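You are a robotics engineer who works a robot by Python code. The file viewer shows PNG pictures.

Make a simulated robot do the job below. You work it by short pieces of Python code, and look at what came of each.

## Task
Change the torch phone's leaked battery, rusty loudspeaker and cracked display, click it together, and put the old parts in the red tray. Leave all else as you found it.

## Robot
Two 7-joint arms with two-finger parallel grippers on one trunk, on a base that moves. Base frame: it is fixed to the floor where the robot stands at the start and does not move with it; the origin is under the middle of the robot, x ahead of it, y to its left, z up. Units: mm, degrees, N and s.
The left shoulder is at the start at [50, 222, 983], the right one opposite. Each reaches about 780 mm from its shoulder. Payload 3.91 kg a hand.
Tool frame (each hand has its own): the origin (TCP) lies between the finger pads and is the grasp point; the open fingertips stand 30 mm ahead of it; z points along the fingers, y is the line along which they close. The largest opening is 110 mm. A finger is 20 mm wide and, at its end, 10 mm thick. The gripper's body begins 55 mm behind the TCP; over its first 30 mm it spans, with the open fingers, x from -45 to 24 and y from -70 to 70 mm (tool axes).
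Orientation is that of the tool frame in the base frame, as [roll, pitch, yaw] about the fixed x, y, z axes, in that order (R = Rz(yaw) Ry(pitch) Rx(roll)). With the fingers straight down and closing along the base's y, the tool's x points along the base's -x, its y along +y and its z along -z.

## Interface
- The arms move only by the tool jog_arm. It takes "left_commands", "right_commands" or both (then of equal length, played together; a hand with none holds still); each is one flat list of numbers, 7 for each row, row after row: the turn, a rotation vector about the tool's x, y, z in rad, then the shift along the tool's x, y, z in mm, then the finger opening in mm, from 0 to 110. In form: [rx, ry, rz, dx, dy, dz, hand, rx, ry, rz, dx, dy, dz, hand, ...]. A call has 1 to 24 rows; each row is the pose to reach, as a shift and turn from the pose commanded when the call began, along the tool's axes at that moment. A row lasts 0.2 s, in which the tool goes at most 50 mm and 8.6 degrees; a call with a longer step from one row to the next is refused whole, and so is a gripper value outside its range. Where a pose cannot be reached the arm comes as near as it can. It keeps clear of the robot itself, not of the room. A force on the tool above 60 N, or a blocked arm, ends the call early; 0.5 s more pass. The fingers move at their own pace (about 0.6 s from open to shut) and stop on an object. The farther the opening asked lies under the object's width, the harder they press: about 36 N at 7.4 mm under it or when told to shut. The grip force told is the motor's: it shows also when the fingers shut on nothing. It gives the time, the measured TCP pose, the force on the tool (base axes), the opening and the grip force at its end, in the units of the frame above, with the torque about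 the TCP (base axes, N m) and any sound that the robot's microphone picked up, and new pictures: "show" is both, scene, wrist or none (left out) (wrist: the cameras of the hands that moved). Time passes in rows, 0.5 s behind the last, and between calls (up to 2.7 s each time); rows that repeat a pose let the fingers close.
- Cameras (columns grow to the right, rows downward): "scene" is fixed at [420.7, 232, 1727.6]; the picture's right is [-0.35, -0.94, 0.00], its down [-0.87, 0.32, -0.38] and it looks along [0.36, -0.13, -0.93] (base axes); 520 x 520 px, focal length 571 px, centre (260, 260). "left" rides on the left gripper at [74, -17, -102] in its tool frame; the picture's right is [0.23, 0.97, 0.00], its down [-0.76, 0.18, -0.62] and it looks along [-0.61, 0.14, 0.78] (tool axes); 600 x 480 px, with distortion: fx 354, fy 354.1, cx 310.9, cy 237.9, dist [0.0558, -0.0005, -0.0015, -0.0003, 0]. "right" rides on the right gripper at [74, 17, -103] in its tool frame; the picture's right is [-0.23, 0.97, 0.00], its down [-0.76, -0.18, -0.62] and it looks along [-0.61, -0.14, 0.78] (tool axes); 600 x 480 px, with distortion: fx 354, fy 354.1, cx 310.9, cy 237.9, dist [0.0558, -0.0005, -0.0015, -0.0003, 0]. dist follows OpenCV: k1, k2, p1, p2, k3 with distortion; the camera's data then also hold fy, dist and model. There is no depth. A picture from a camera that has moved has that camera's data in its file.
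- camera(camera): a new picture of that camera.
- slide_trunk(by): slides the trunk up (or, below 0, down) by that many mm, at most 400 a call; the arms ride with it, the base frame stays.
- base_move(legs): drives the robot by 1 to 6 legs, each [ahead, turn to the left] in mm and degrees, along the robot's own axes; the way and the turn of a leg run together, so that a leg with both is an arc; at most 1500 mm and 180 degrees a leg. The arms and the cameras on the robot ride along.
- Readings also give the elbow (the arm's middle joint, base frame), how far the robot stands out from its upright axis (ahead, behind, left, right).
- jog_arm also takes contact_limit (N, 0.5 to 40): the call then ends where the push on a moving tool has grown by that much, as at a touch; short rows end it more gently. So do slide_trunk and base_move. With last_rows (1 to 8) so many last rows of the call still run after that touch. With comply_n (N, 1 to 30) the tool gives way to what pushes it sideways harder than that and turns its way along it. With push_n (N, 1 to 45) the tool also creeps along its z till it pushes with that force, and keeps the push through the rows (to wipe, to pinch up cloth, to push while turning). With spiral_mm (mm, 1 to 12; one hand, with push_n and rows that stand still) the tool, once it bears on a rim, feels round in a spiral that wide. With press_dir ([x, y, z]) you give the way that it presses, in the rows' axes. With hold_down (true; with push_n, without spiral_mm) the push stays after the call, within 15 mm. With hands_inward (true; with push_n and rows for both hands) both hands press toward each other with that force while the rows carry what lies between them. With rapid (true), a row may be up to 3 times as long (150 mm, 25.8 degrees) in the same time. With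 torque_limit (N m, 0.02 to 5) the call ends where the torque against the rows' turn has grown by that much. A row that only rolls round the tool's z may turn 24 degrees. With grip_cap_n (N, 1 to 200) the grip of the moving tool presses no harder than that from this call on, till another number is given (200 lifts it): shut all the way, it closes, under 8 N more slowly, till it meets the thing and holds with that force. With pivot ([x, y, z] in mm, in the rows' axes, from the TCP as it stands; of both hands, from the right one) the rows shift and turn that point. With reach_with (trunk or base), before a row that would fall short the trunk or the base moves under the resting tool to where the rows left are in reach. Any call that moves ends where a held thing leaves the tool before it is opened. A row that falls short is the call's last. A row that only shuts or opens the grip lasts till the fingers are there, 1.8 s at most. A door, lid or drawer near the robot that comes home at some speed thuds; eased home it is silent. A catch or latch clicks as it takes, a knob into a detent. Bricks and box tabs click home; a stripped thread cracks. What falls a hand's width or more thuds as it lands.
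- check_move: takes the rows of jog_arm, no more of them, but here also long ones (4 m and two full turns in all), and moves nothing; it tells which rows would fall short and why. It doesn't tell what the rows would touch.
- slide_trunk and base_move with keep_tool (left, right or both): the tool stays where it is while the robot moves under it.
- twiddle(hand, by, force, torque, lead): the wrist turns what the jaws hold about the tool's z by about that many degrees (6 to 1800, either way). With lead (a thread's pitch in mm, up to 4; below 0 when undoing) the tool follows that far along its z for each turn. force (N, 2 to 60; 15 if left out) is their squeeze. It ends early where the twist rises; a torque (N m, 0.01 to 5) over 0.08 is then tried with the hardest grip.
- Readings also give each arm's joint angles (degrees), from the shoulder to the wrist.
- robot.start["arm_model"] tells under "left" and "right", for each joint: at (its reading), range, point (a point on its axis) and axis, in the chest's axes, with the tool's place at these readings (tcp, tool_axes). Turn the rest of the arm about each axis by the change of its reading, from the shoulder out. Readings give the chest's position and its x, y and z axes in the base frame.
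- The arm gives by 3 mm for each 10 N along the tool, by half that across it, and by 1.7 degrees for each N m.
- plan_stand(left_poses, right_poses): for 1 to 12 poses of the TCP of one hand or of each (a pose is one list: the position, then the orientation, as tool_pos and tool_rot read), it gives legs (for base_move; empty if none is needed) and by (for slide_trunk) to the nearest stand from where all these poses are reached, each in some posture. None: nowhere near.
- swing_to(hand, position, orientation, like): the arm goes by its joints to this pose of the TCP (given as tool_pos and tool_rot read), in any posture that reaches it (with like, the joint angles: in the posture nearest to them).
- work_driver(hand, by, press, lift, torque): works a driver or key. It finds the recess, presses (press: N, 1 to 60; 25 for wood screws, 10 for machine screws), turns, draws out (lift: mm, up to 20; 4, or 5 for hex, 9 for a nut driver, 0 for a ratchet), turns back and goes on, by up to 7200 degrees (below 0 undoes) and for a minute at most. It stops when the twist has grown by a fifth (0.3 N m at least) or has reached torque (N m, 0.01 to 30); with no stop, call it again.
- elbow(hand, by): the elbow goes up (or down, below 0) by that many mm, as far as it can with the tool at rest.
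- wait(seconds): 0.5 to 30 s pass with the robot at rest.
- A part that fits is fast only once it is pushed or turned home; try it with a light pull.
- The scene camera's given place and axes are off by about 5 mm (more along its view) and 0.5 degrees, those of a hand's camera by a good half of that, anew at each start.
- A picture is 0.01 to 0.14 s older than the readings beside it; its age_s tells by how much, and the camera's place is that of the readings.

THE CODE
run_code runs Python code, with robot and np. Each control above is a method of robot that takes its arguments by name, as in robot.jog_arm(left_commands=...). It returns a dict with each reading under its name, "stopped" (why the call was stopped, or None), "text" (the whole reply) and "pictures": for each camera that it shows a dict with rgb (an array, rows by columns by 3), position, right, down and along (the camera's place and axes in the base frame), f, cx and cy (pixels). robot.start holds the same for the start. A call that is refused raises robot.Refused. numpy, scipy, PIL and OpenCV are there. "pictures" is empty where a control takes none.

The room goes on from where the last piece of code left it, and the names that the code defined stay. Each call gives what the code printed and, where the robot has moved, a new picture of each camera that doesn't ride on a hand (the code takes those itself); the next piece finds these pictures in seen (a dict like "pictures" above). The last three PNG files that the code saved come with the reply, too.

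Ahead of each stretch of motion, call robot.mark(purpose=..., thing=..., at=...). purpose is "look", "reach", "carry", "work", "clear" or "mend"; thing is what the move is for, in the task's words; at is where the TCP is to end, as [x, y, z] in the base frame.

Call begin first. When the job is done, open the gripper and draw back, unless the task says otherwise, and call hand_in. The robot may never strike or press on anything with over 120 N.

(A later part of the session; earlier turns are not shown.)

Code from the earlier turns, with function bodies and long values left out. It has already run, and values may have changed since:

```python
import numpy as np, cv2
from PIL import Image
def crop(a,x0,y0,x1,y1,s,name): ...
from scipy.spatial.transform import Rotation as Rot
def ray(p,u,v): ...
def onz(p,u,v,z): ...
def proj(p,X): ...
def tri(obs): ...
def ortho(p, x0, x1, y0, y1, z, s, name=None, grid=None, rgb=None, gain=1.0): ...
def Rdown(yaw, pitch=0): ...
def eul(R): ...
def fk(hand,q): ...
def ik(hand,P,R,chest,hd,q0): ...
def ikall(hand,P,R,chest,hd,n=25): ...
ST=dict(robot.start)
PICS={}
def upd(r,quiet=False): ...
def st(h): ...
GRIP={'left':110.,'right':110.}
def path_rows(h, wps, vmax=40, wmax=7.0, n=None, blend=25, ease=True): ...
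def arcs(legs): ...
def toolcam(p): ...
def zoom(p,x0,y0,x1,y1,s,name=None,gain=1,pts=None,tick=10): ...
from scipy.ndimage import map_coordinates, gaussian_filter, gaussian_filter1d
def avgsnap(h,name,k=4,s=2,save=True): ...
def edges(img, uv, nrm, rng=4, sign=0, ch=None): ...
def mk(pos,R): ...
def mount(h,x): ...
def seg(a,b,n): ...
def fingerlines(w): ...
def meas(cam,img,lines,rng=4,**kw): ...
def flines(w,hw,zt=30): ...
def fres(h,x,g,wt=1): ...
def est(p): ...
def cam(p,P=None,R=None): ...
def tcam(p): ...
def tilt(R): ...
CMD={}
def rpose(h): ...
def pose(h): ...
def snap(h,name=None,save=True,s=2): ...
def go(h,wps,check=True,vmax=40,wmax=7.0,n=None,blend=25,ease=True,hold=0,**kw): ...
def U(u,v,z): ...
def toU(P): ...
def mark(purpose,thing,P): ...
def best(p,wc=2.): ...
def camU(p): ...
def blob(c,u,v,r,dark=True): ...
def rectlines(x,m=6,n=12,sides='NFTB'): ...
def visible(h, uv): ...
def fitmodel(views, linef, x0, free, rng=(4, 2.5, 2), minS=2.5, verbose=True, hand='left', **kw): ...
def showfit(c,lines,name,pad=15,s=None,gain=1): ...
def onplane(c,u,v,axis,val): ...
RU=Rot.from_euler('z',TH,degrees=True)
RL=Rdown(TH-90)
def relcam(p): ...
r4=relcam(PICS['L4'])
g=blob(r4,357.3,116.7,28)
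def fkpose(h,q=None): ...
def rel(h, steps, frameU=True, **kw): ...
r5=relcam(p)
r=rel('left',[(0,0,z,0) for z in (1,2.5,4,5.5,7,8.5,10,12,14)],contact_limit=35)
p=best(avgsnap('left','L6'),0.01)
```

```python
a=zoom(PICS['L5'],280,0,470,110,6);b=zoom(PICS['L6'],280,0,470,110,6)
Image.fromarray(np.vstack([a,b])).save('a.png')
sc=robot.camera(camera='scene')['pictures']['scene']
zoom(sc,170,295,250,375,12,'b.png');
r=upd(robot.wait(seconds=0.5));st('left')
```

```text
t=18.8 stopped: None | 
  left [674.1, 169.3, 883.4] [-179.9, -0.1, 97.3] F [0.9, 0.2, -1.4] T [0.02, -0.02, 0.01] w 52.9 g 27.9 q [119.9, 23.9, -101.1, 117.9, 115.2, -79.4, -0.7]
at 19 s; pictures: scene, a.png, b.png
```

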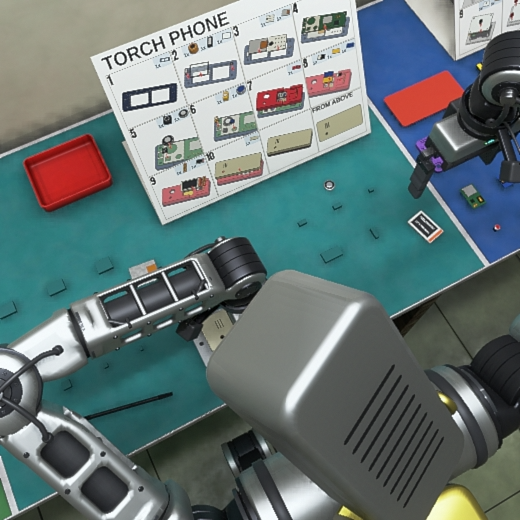

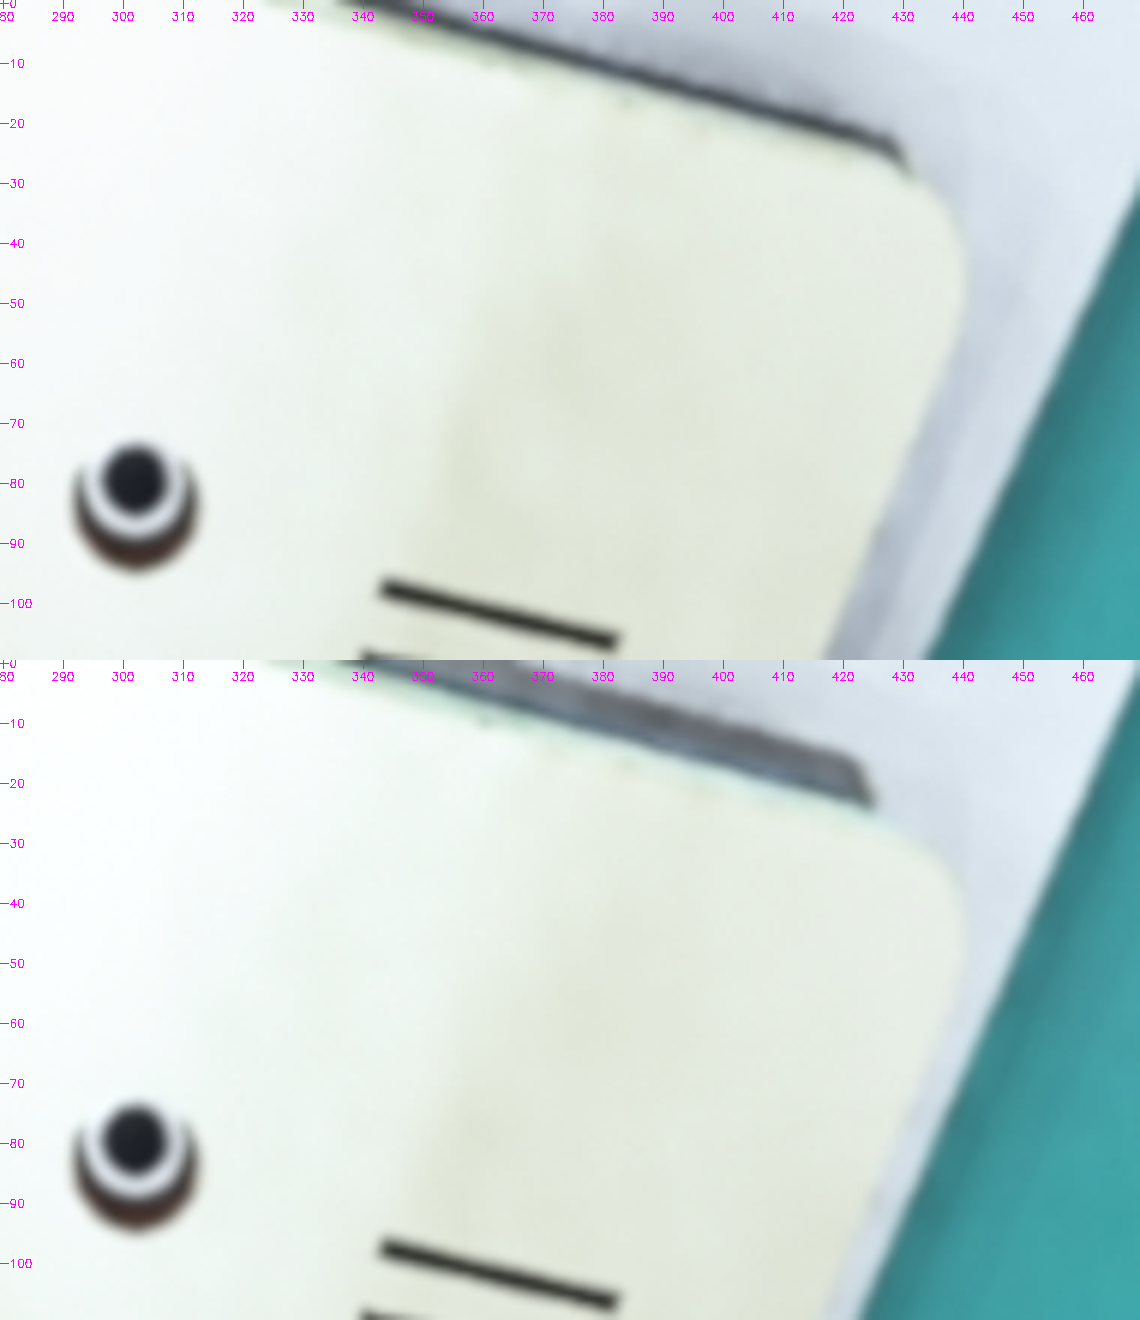

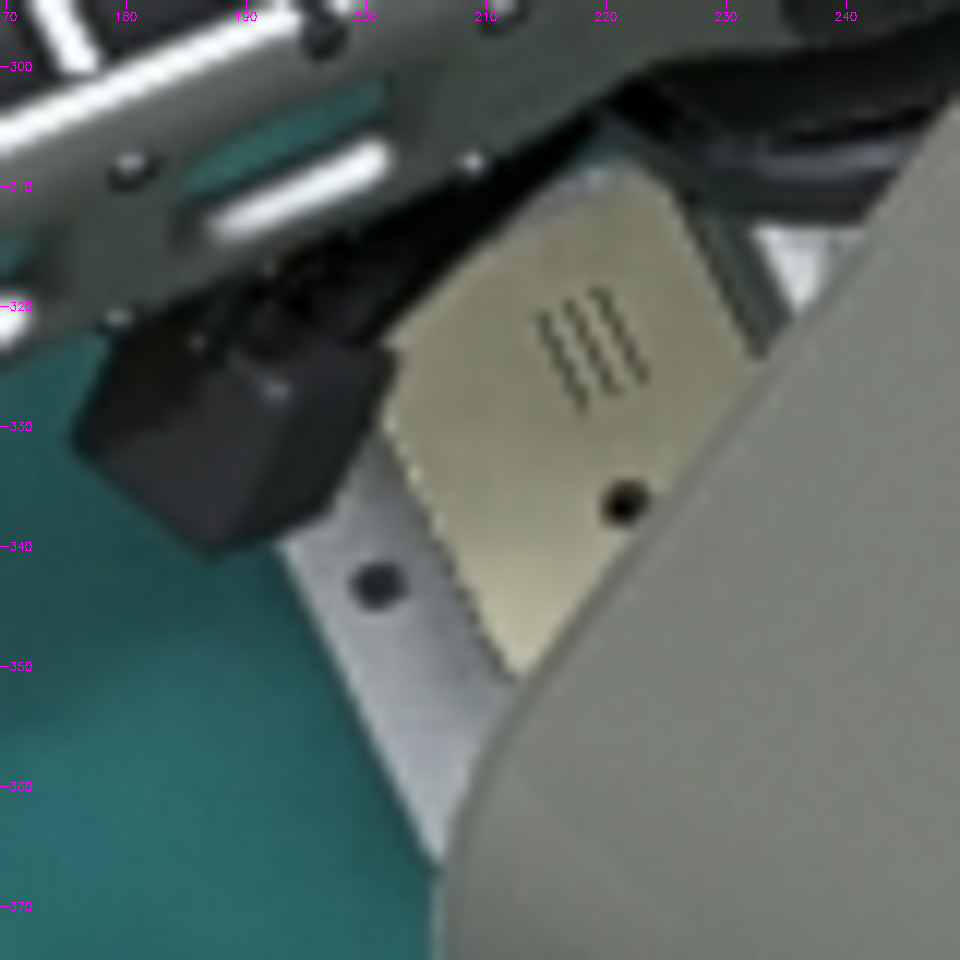

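```python
CH=np.array([364.3,91.2,983.6]);HD=6.88
RV=RU*Rot.from_matrix(np.array([[0,0,1],[1,0,0],[0,1,0]],float).T)
print(RV.as_matrix(),eul(RV))
qR=np.array(ST['right_joint angles'])
for P in (U(0,-120,920),U(0,-14,916.5)):
    print('target',P)
    for o in ikall('right',P,RV,CH,HD,30)[:9]: print('  ',o[0],o[1],toU(o[2]))
    print('near',ik('right',P,RV,CH,HD,qR))
rows,g=path_rows('right',[(U(0,-130,925),RV,70)])
print(len(rows)//7,robot.check_move(right_commands=rows)['text'])
```

```text
solution.py:74: UserWarning: Gimbal lock detected. Setting third angle to zero since it is not possible to uniquely determine all angles.
[[ 0.    0.99 -0.13]
 [ 0.    0.13  0.99]
 [ 1.    0.    0.  ]] [np.float64(-82.79999999999998), np.float64(-90.0), np.float64(0.0)]
target [689.76  49.17 920.  ]
   13.0 [ 33.  66. -41. 131. -30.  37. -76.] [-185.38 -528.16  883.  ]
   13.0 [ 17.  51. -18. 131. 128. -50. 124.] [-196.37 -487.46  804.  ]
   13.0 [ 11.  17.   3. 131. -75.  81. -39.] [-192.84 -347.8   709.  ]
   13.0 [ -48.  122.   26.  131. -136.  -44.   36.] [-135.49 -508.25 1080.  ]
   13.0 [ 14.  45. -13. 131. -58.  55. -51.] [-198.7 -466.   780. ]
   13.0 [  92.   73. -107.  131.    9.   33. -111.] [-164.56 -538.85  981.  ]
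   13.0 [ 103.   71. -119.  131.   16.   34. -118.] [-160.34 -537.37  998.  ]
   13.0 [ 34.  67. -41. 131. -30.  37. -76.] [-185.38 -528.16  883.  ]
   13.0 [ 52.  72. -63. 131. -15.  34. -90.] [-177.46 -537.22  924.  ]
near (array([ 102.,   72., -118.,  131.,   15.,   34., -117.]), np.float64(0.0), array([ 583., -385.,  997.]))
target [676.48 154.34 916.5 ]
   14.0 [ 17.  12. -20. 130.  87. -67. 146.] [-166.75 -316.83  709.  ]
   14.0 [ 48.  46. -59. 130. 116. -24. 133.] [-101.7  -464.14  845.  ]
   14.0 [ 13.  -2. -12. 130.  81. -82. 144.] [-183.9  -245.11  698.  ]
   14.0 [  86.   51. -101.  130.   31.   13. -133.] [ -68.48 -480.43  966.  ]
   14.0 [ 30.  34. -38. 130.  99. -42. 144.] [-129.92 -416.23  771.  ]
   14.0 [ 52.  48. -63. 130. -59.  21. -51.] [ -97.36 -469.73  859.  ]
   14.0 [ 45.  45. -56. 130. -67.  25. -45.] [-104.3  -460.79  836.  ]
   14.0 [ 37.  41. -47. 130. 105. -33. 141.] [-116.18 -443.16  804.  ]
   14.0 [ 63.  51. -75. 130. -40.  15. -67.] [ -86.34 -478.18  894.  ]
near (array([  75.,   52.,  -89.,  130.,   -2.,   12., -102.]), np.float64(0.0), array([ 660., -320.,  933.]))
20 every row is in reach
at 19 s; pictures: scene
```

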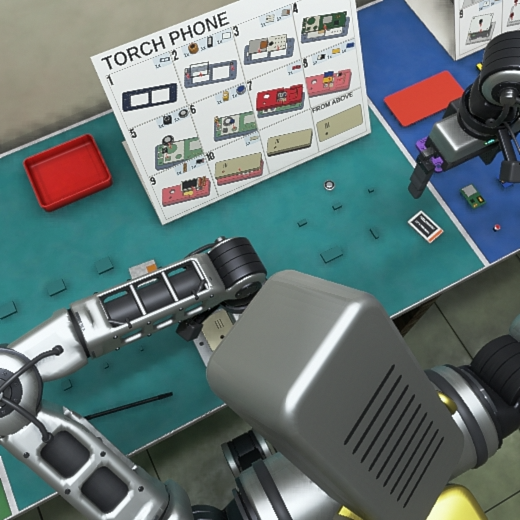

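```python
def fin(h,rows,g):
    P0,R0=CMD[h];e=np.array(rows[-7:]);CMD[h]=(P0+R0.apply(e[3:6]),R0*Rot.from_rotvec(e[:3]));GRIP[h]=g
    st(h);P,R=rpose(h);Pf,Rf=fkpose(h)
    print('  cmd',toU(CMD[h][0]),'read',toU(P),'fk',toU(Pf),'drot',RU.inv().apply(np.degrees((R*CMD[h][1].inv()).as_rotvec())),'F_U',RU.inv().apply(ST[h+'_contact_force']),'T_U',RU.inv().apply(ST[h+'_wrist_torque']),'elbow',toU(ST[h+'_elbow']).round(0))
def go2(L=None,R=None,vmax=40,wmax=7.0,blend=25,n=None,hold=0,ease=True,**kw):
    W={h:w for h,w in(('left',L),('right',R)) if w}
    if n is None: n=max(len(path_rows(h,w,vmax,wmax,None,blend,ease)[0])//7 for h,w in W.items())
    RW={h:path_rows(h,w,vmax,wmax,n,blend,ease) for h,w in W.items()}
    a={h+'_commands':rw[0]+rw[0][-7:]*hold for h,rw in RW.items()}
    c=robot.check_move(**a)
    if c['text']!='every row is in reach':
        print('CHECK:',c['text']);raise RuntimeError('not in reach')
    r=upd(robot.jog_arm(**a,**kw))
    for h,rw in RW.items(): fin(h,*rw)
    if r['stopped']: print('  !! stopped: chain uncertain')
    return r
def go(h,w,**kw): return go2(**{'L' if h=='left' else 'R':w},**kw)
mark('reach','front shell of the phone (to hold it against the pull)',U(0,-125,918))
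go2(L=[(U(-0.7,0,960.9),RL,0)],R=[(U(0,-125,918),RV,66)])
best(avgsnap('right','R3'),1);best(avgsnap('left','L7'),1);
```

```text
t=23.4 stopped: None | left joints allow a turn about the tool's z of: [180.0, -210.0] ; right joints allow a turn about the tool's z of: [300.0, -130.0]
  left [674.3, 168.6, 960.2] [-179.9, -0.1, 97.3] F [0.4, -1.0, -0.9] T [0.0, 0.0, -0.01] w 52.9 g 28.9 q [126.1, 24.2, -94.5, 111.1, 124.5, -88.5, -4.5]
  cmd [ -0.7   0.  960.9] read [ -0.37   0.42 960.2 ] fk [  0.91   0.1  960.23] drot [0.1 0.1 0.1] F_U [ 0.27 -1.04 -0.9 ] T_U [ 0.    0.   -0.01] elbow [ -38.  287. 1146.]
  right [689.9, 45.8, 918.2] [-110.5, -89.6, 27.7] F [0.1, -0.1, 0.3] T [0.02, -0.03, 0.0] w 65.7 g 0.1 q [98.0, 72.8, -114.0, 130.3, 11.8, 34.8, -114.4]
  cmd [  -0. -125.  918.] read [  -0.29 -123.37  918.2 ] fk [   0.73 -125.38  917.18] drot [-0.14  0.37  0.  ] F_U [ 0.09 -0.11  0.3 ] T_U [ 0.02 -0.03  0.  ] elbow [-167. -539.  991.]
at 23 s; pictures: scene, R3.png, L7.png
```

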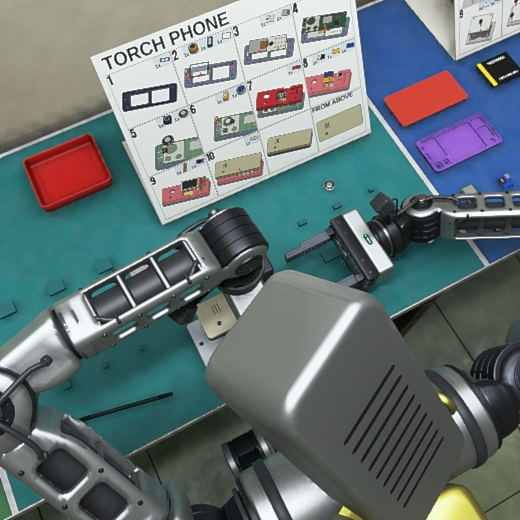

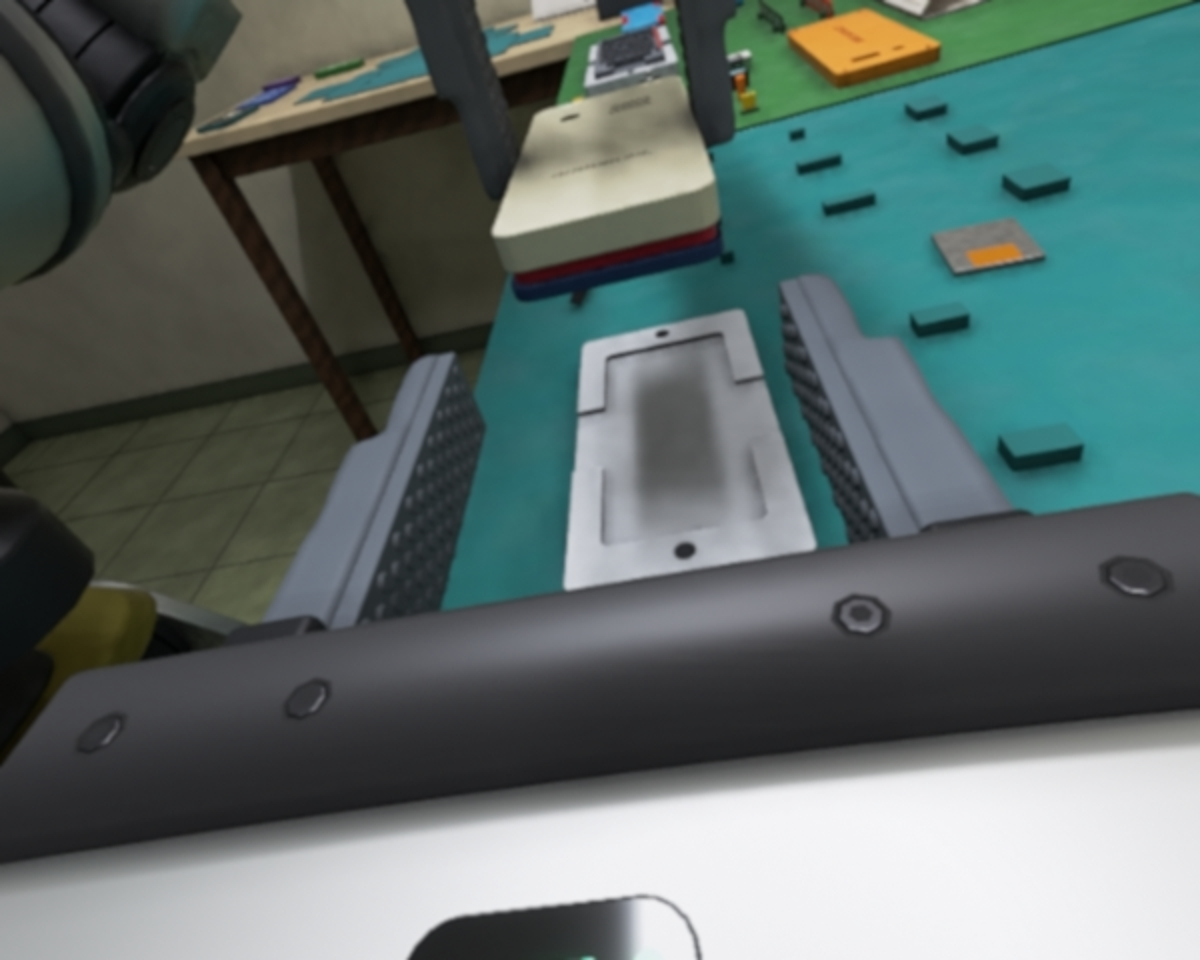

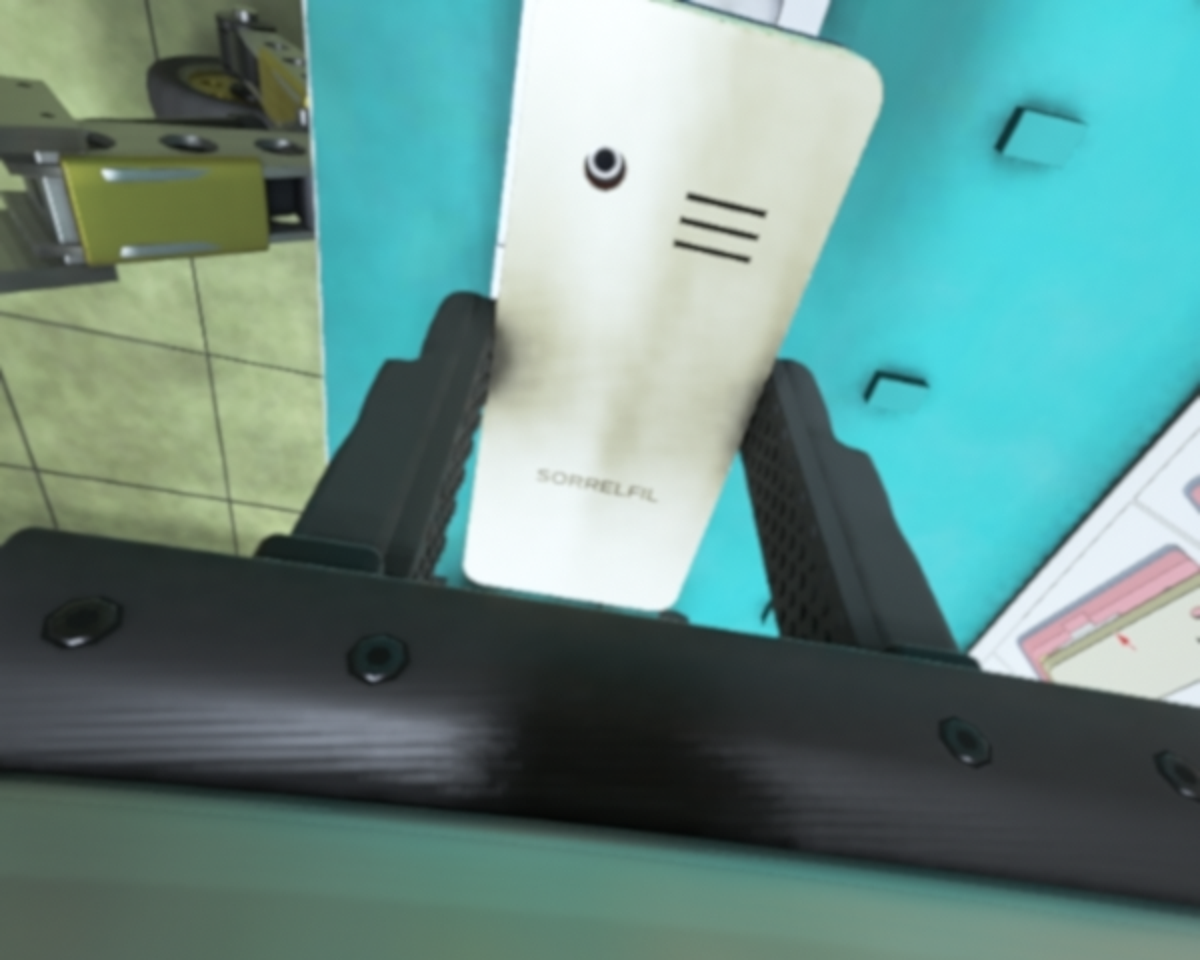

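```python
import warnings;warnings.filterwarnings('ignore')
zoom(PICS['R3'],225,25,385,165,8,'a.png',gain=1.6)
zoom(PICS['R3'],270,145,420,300,7,'b.png',gain=1.0)
cr=camU(PICS['R3']);cl=camU(PICS['L7'])
print(cr['position'],toU(PICS['R3']['Pb']),toU(PICS['L7']['Pb']))
r7=relcam(PICS['L7'])
x=fitmodel([(r7,'NFTB')],lambda x,s:rectlines(x,sides=s,n=20),[0,-1,0,53.38,125.75,-24],[0,1,2,4,5])
```

```text
[  15.92 -225.38  989.15] [  -0.3  -124.28  917.3 ] [ -0.6    0.49 960.2 ]
fit [ -0.08  -0.64  -0.05  53.38 125.1  -23.48] n [[11, 20, 7, 10]] med 0.07 rms 0.49
at 23 s; pictures: a.png, b.png
```

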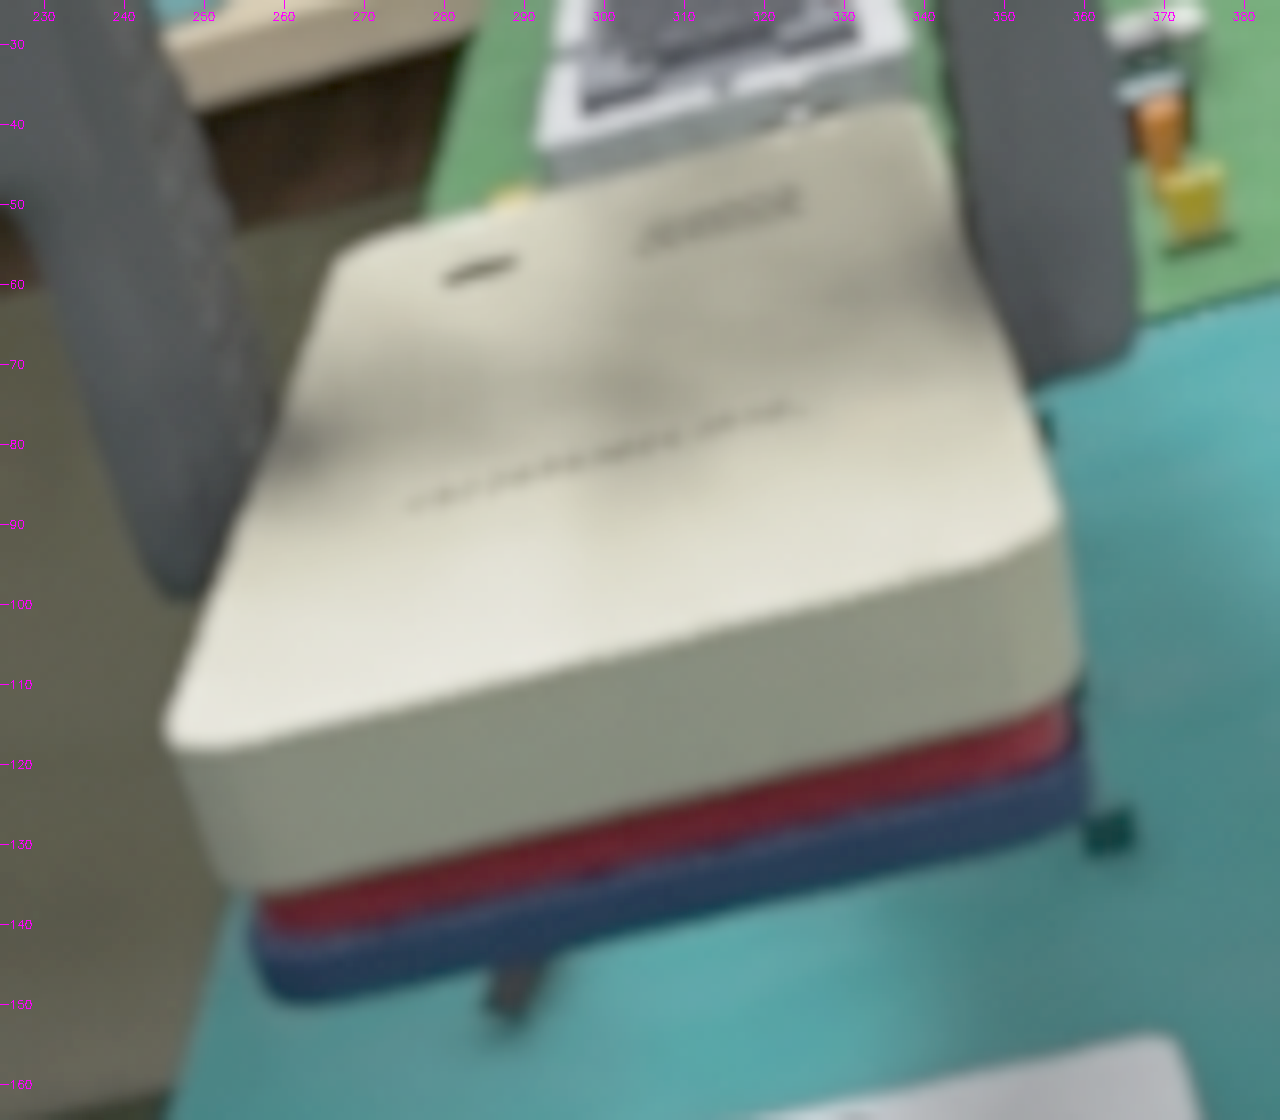

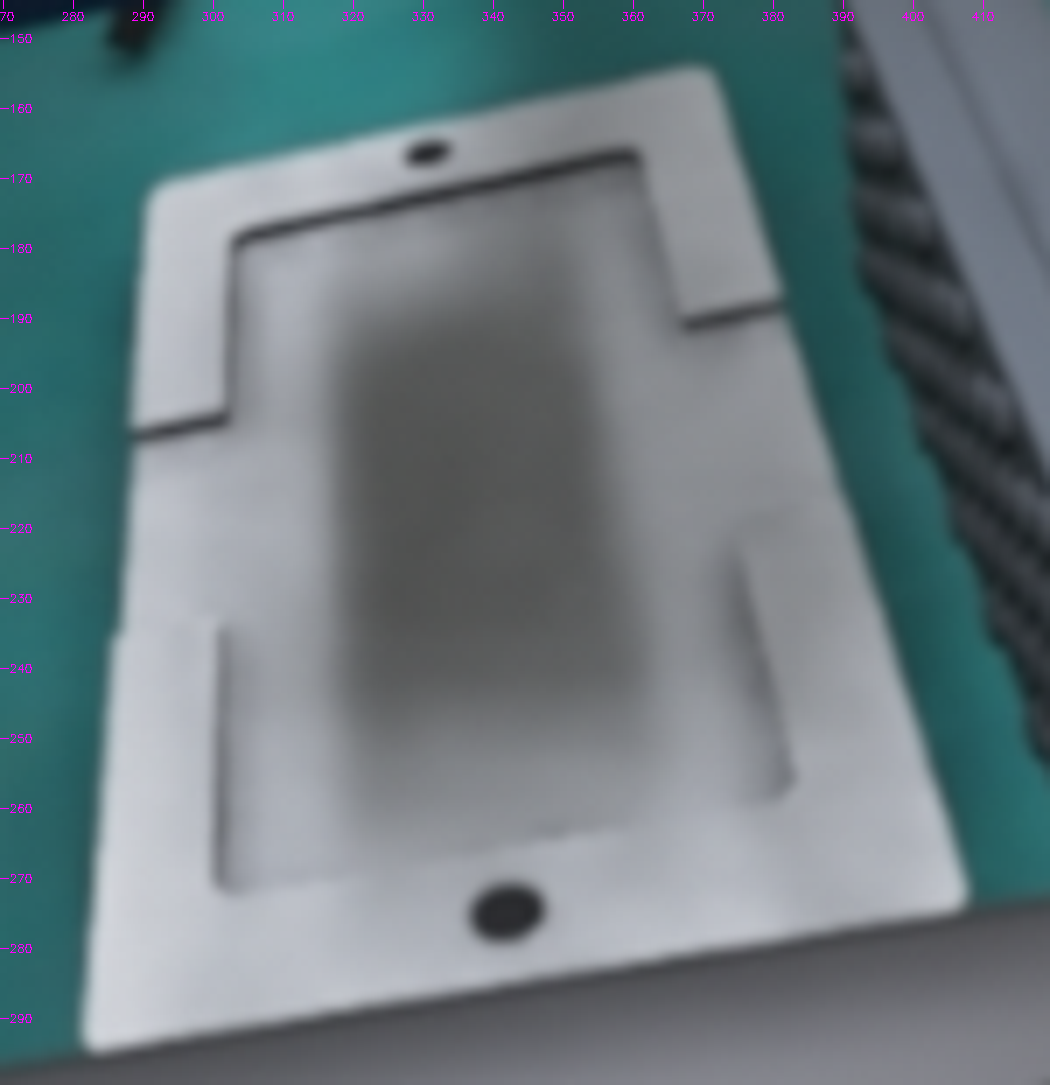

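```python
def relcamV(p):
    c=tcam(p);M=RU.inv()*RV
    return dict(c,position=M.apply(c['position']),right=M.apply(c['right']),down=M.apply(c['down']),along=M.apply(c['along']),hand='right')
rv=relcamV(PICS['R3'])
def boxpose(x): return Rot.from_euler('xyz',x[3:6],degrees=True),np.array(x[:3])
def phlines(x,sel):
    # x: centre of the cover top (3), rot (3), W, L, skirt, shell top, shell bottom
    R,c=boxpose(x);W,L,a,b,d=x[6:11]
    D={'N':seg([-W/2,-L/2+7,0],[-W/2,-14,0],10),'n':seg([-W/2,25,0],[-W/2,L/2-7,0],6),'F':seg([W/2,-L/2+7,0],[W/2,-22,0],10),'T':seg([-W/2+7,L/2,0],[W/2-7,L/2,0],10),'B':seg([-W/2+7,-L/2,0],[W/2-7,-L/2,0],14),
       'a':seg([-W/2+7,-L/2,-a],[W/2-7,-L/2,-a],14),'d':seg([-W/2+7,-L/2,-d],[W/2-7,-L/2,-d],14)}
    return [R.apply(D[k])+c for k in sel]
x0=[-0.3,124.3,19.3,0,0,0,53.2,125.3,9.3,13,17]
showfit(rv,phlines(x0,'NnFTBad'),'a.png',gain=1.5)
PH=fitmodel([(rv,'NnFTBad')],phlines,x0,[0,1,2,3,4,5,8,10],rng=(4,2,2))
showfit(rv,phlines(PH,'NnFTBad'),'b.png',gain=1.5)
R_,c_=boxpose(PH)
zs=np.arange(-20,2,.25)
pr=np.mean([np.stack([map_coordinates(rv['f32'][...,k],proj(rv,R_.apply([[u,-PH[7]/2,z] for z in zs])+c_).T[::-1],order=1) for k in range(3)],1) for u in np.linspace(-15,15,15)],0)
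for z,c in list(zip(zs,pr))[:52:2]: print(z,c.round(0))
print(tri([(cr,342.2,274.7),(camU(PICS['L2']),274.3,201)]),tri([(cr,330.7,166.2),(camU(PICS['L3']),312.7,145.5),(camU(PICS['L2']),310,10)]))
```

```text
fit [ -0.23 123.2   20.4    0.15  -0.28  -0.05  53.2  125.3    8.68  13.    16.29] n [[10, 6, 10, 10, 14, 14, 14]] med 0.05 rms 0.19
-20.0 [ 47. 111. 113.]
-19.5 [ 46. 109. 111.]
-19.0 [ 45. 107. 109.]
-18.5 [ 44. 105. 107.]
-18.0 [ 44. 104. 105.]
-17.5 [ 45. 103. 104.]
-17.0 [44. 96. 99.]
-16.5 [34. 76. 82.]
-16.0 [18. 48. 58.]
-15.5 [11. 31. 45.]
-15.0 [12. 27. 43.]
-14.5 [13. 26. 44.]
-14.0 [14. 26. 44.]
-13.5 [16. 28. 46.]
-13.0 [22. 30. 49.]
-12.5 [27. 28. 44.]
-12.0 [33. 21. 34.]
-11.5 [43. 15. 25.]
-11.0 [52. 13. 20.]
-10.5 [56. 12. 17.]
-10.0 [53. 11. 15.]
-9.5 [49. 16. 16.]
-9.0 [56. 36. 32.]
-8.5 [73. 67. 58.]
-8.0 [87. 89. 77.]
-7.5 [92. 97. 82.]
(array([  0.12, -70.03, 835.4 ]), [0.3, 0.3]) (array([  0.08,  72.23, 835.14]), [0.36, 0.61, 0.58])
at 23 s; pictures: a.png, b.png
```

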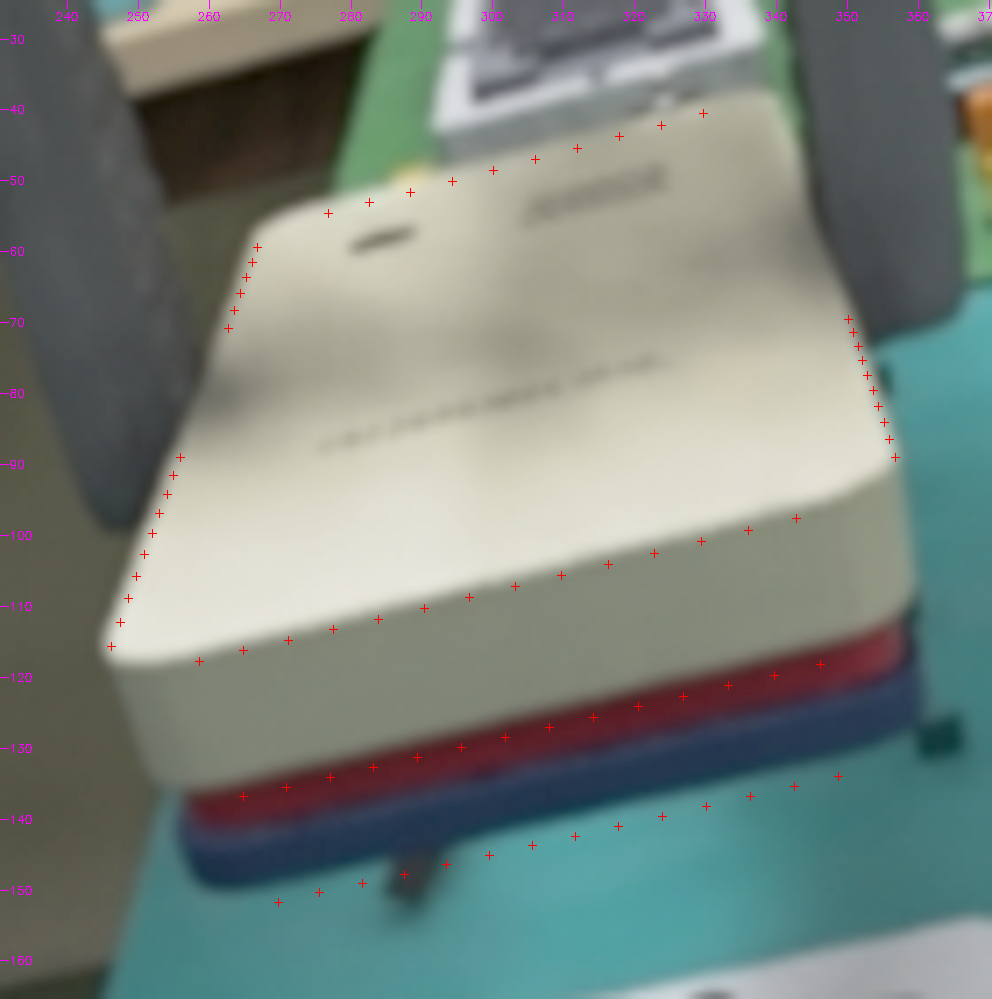

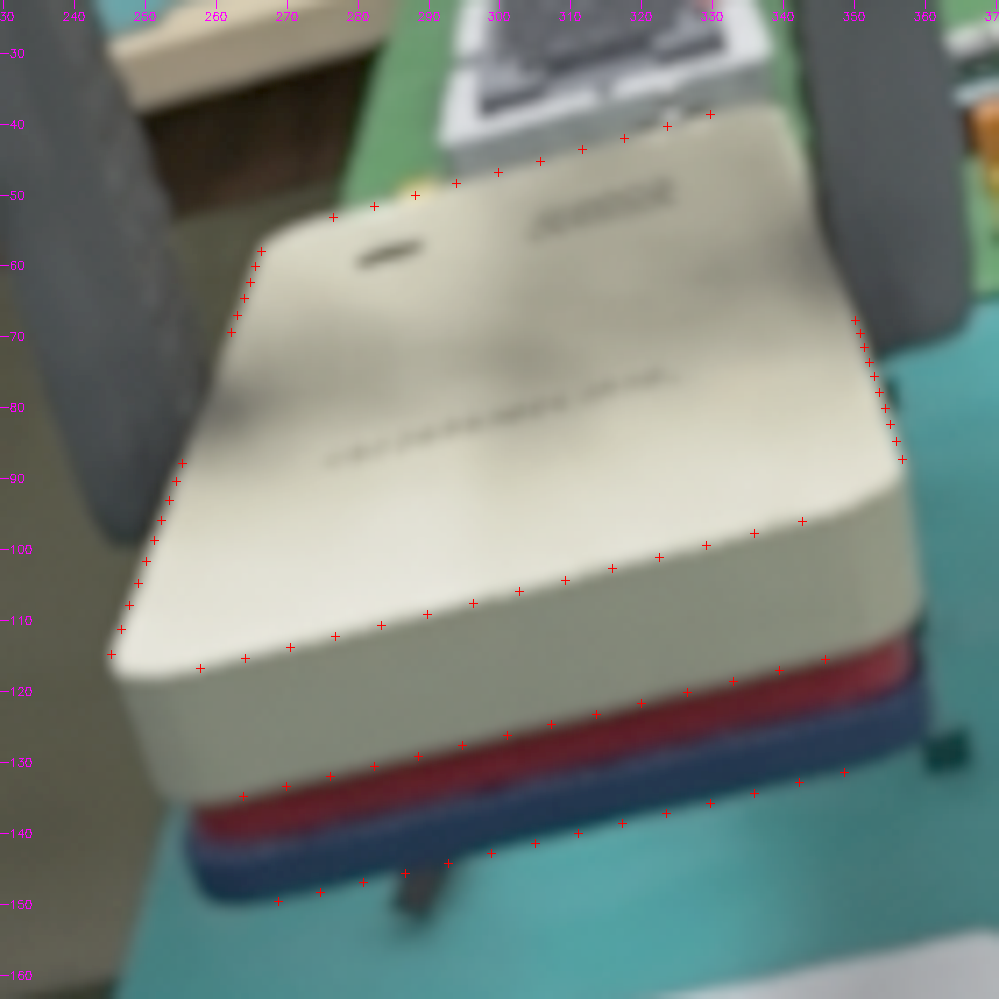

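```python
Pr=toU(CMD['right'][0])+[-0.2,108.2,-1.8]
mark('reach','front shell of the phone (to hold it against the pull)',U(*Pr))
go('right',[(U(*Pr),RV,66)],vmax=22,hold=2)
best(avgsnap('right','R4'),1);best(avgsnap('left','L8'),1);
rv=relcamV(PICS['R4'])
x0=PH.copy();x0[:6]=[0,15,21.6,0,0,0]
x=fitmodel([(rv,'NnFT')],phlines,x0,[0,2,3,5],rng=(4,2,2))
showfit(rv,phlines(x,'NnFTB'),'a.png',gain=1.5,pad=50);
```

```text
t=25.3 stopped: None | right joints allow a turn about the tool's z of: [340.0, -130.0]
  right [677.1, 150.0, 915.0] [-119.7, -89.6, 36.9] F [-0.3, -1.0, -0.4] T [0.02, 0.02, -0.01] w 65.7 g 0.0 q [86.4, 51.7, -100.8, 130.4, 28.3, 13.7, -129.5]
  cmd [ -0.2 -16.8 916.2] read [  0.07 -18.38 915.  ] fk [ -0.32 -16.47 916.73] drot [-0.2   0.35  0.  ] F_U [-0.42 -0.95 -0.4 ] T_U [ 0.02  0.02 -0.01] elbow [ -70. -484.  965.]
fit [ -0.06  15.    21.23   0.74   0.    -0.44  53.2  125.3    8.68  13.    16.29] n [[9, 6, 9, 10]] med 0.1 rms 0.26
at 25 s; pictures: scene, R4.png, L8.png, a.png
```

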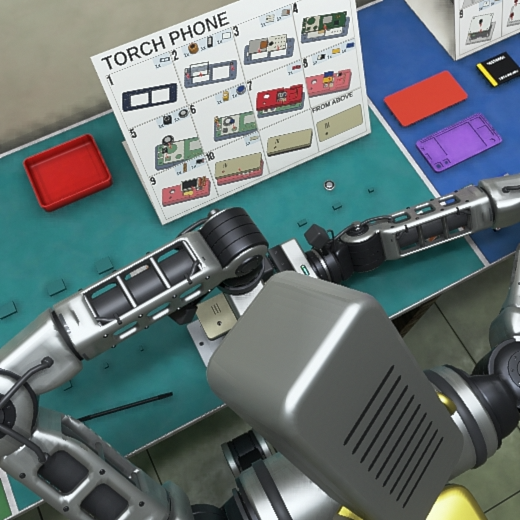

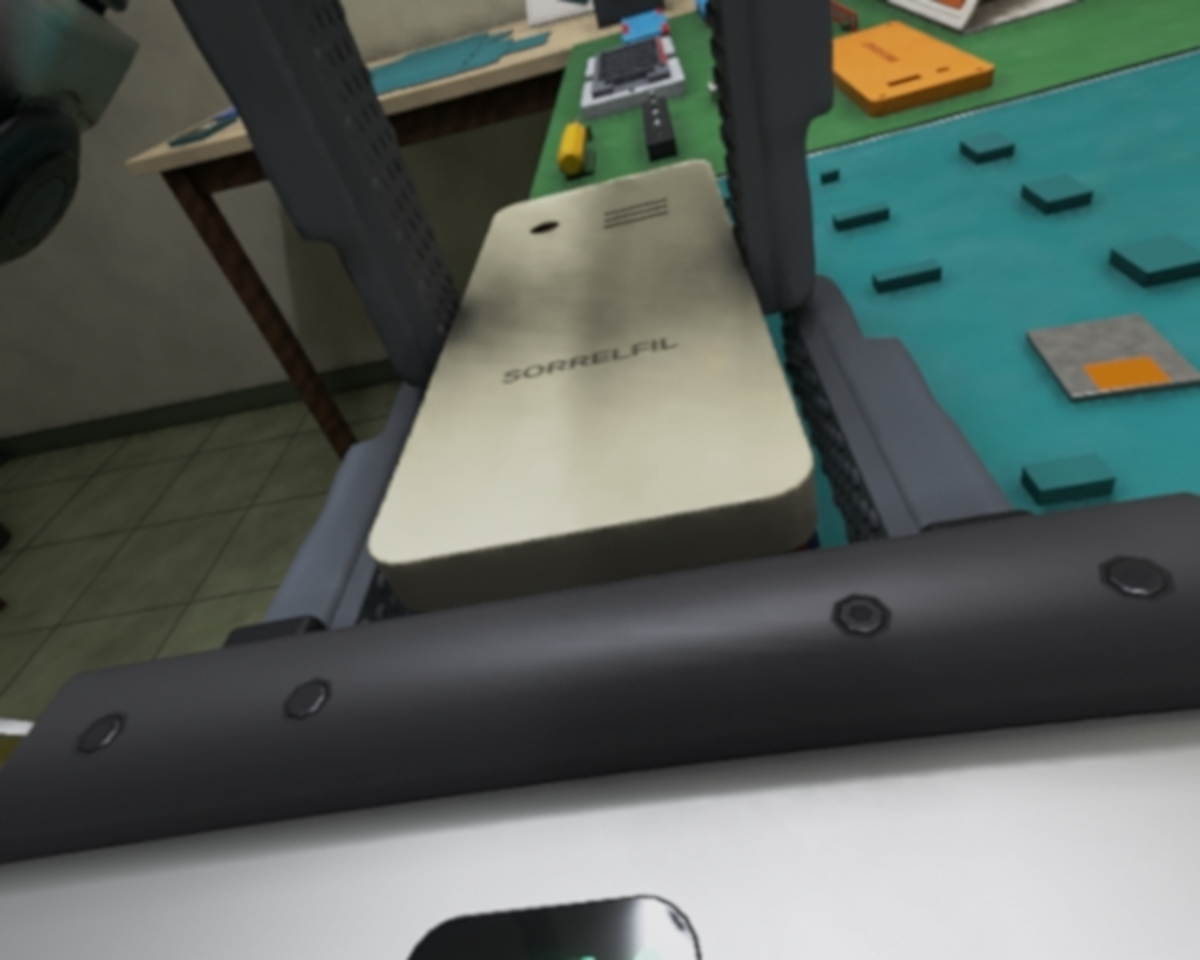

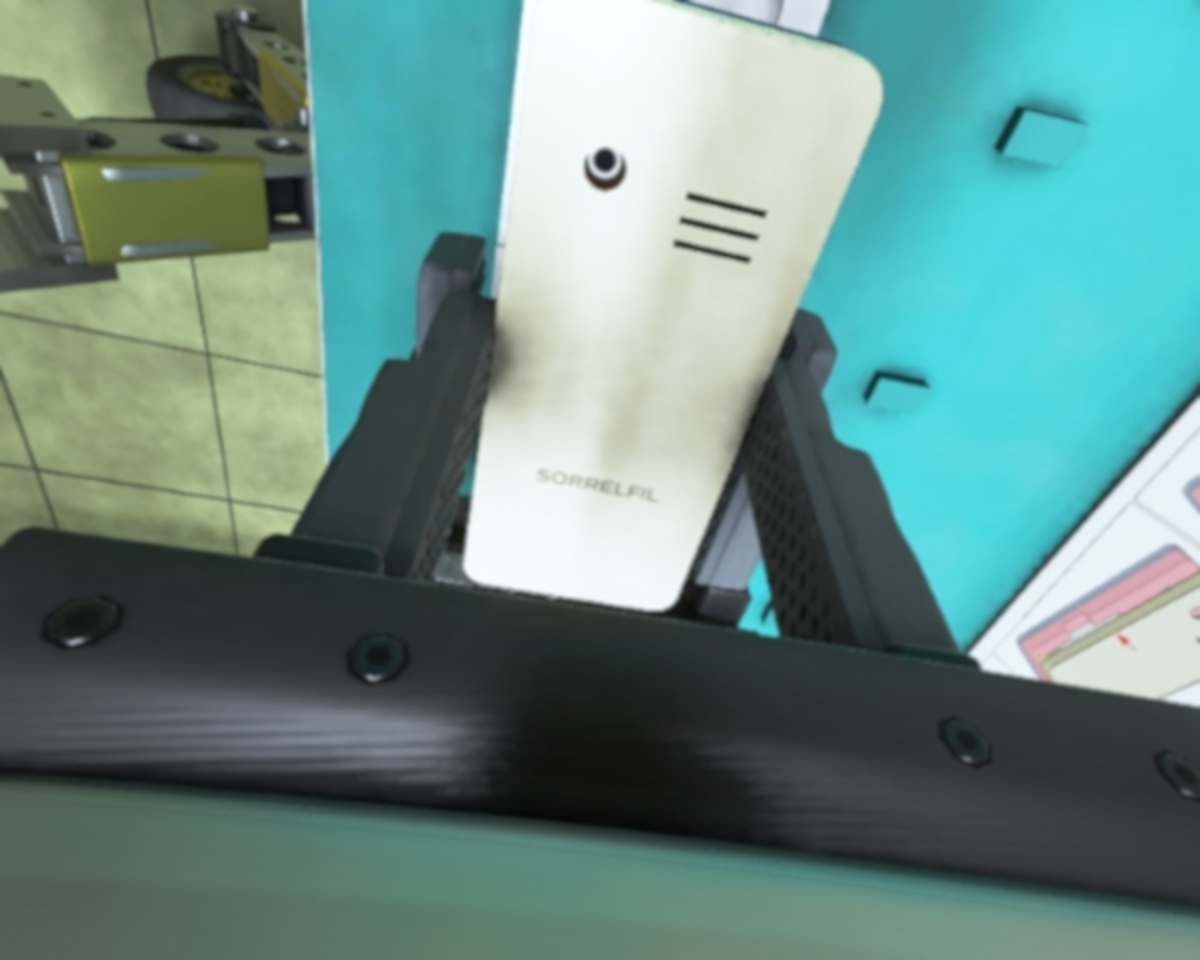

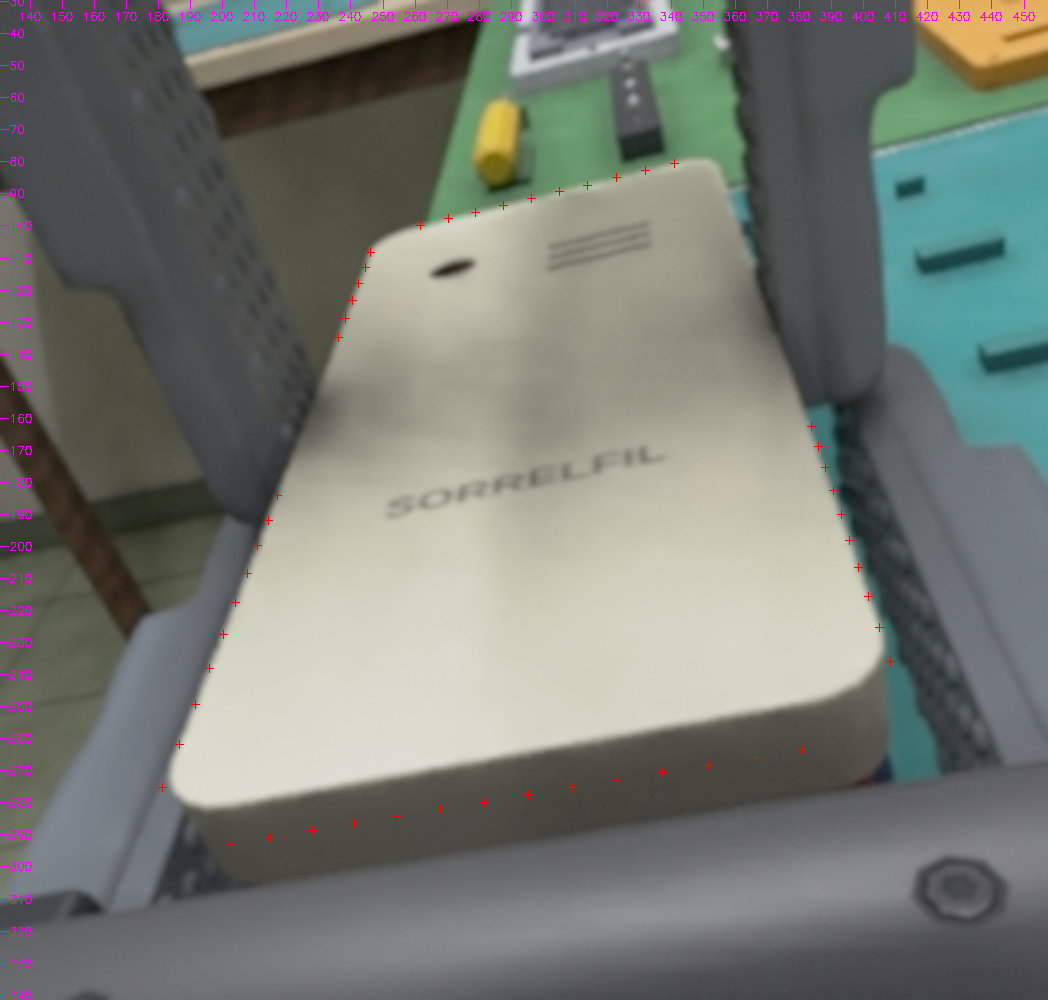

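```python
x0=PH.copy();x0[:6]=[0,17.3,22.3,0.2,-0.3,0]
x=fitmodel([(rv,'NnFTB')],phlines,x0,[0,1,2,3,4,5],rng=(6,2,2))
x2=x.copy();x2[6]=52.9;x2[7]=125;x2=fitmodel([(rv,'NnFTB')],phlines,x2,[0,1,2,3,4,5],rng=(2,2))
print('left tips seen from the right hand',onplane(rv,386,155.5,1,x[1]+0.7-9.5),onplane(rv,206,192,1,x[1]+0.7-9.5))
r8=relcam(PICS['L8']);print('right tip',onplane(r8,242,118.5,0,-32.85))
showfit(rv,phlines(x,'NnFTB'),'a.png',gain=1.5,pad=50);
```

```text
fit [ -0.45  18.75  20.9    0.11  -0.29   0.03  53.2  125.3    8.68  13.    16.29] n [[10, 6, 10, 10, 14]] med 0.08 rms 0.12
fit [ -0.38  18.25  21.15   0.06  -0.26   0.07  52.9  125.     8.68  13.    16.29] n [[10, 6, 10, 10, 14]] med 0.08 rms 0.12
left tips seen from the right hand [29.27  9.95 14.08] [-35.51   9.95  14.6 ]
right tip [-32.85  12.68 -49.79]
at 25 s; pictures: a.png
```

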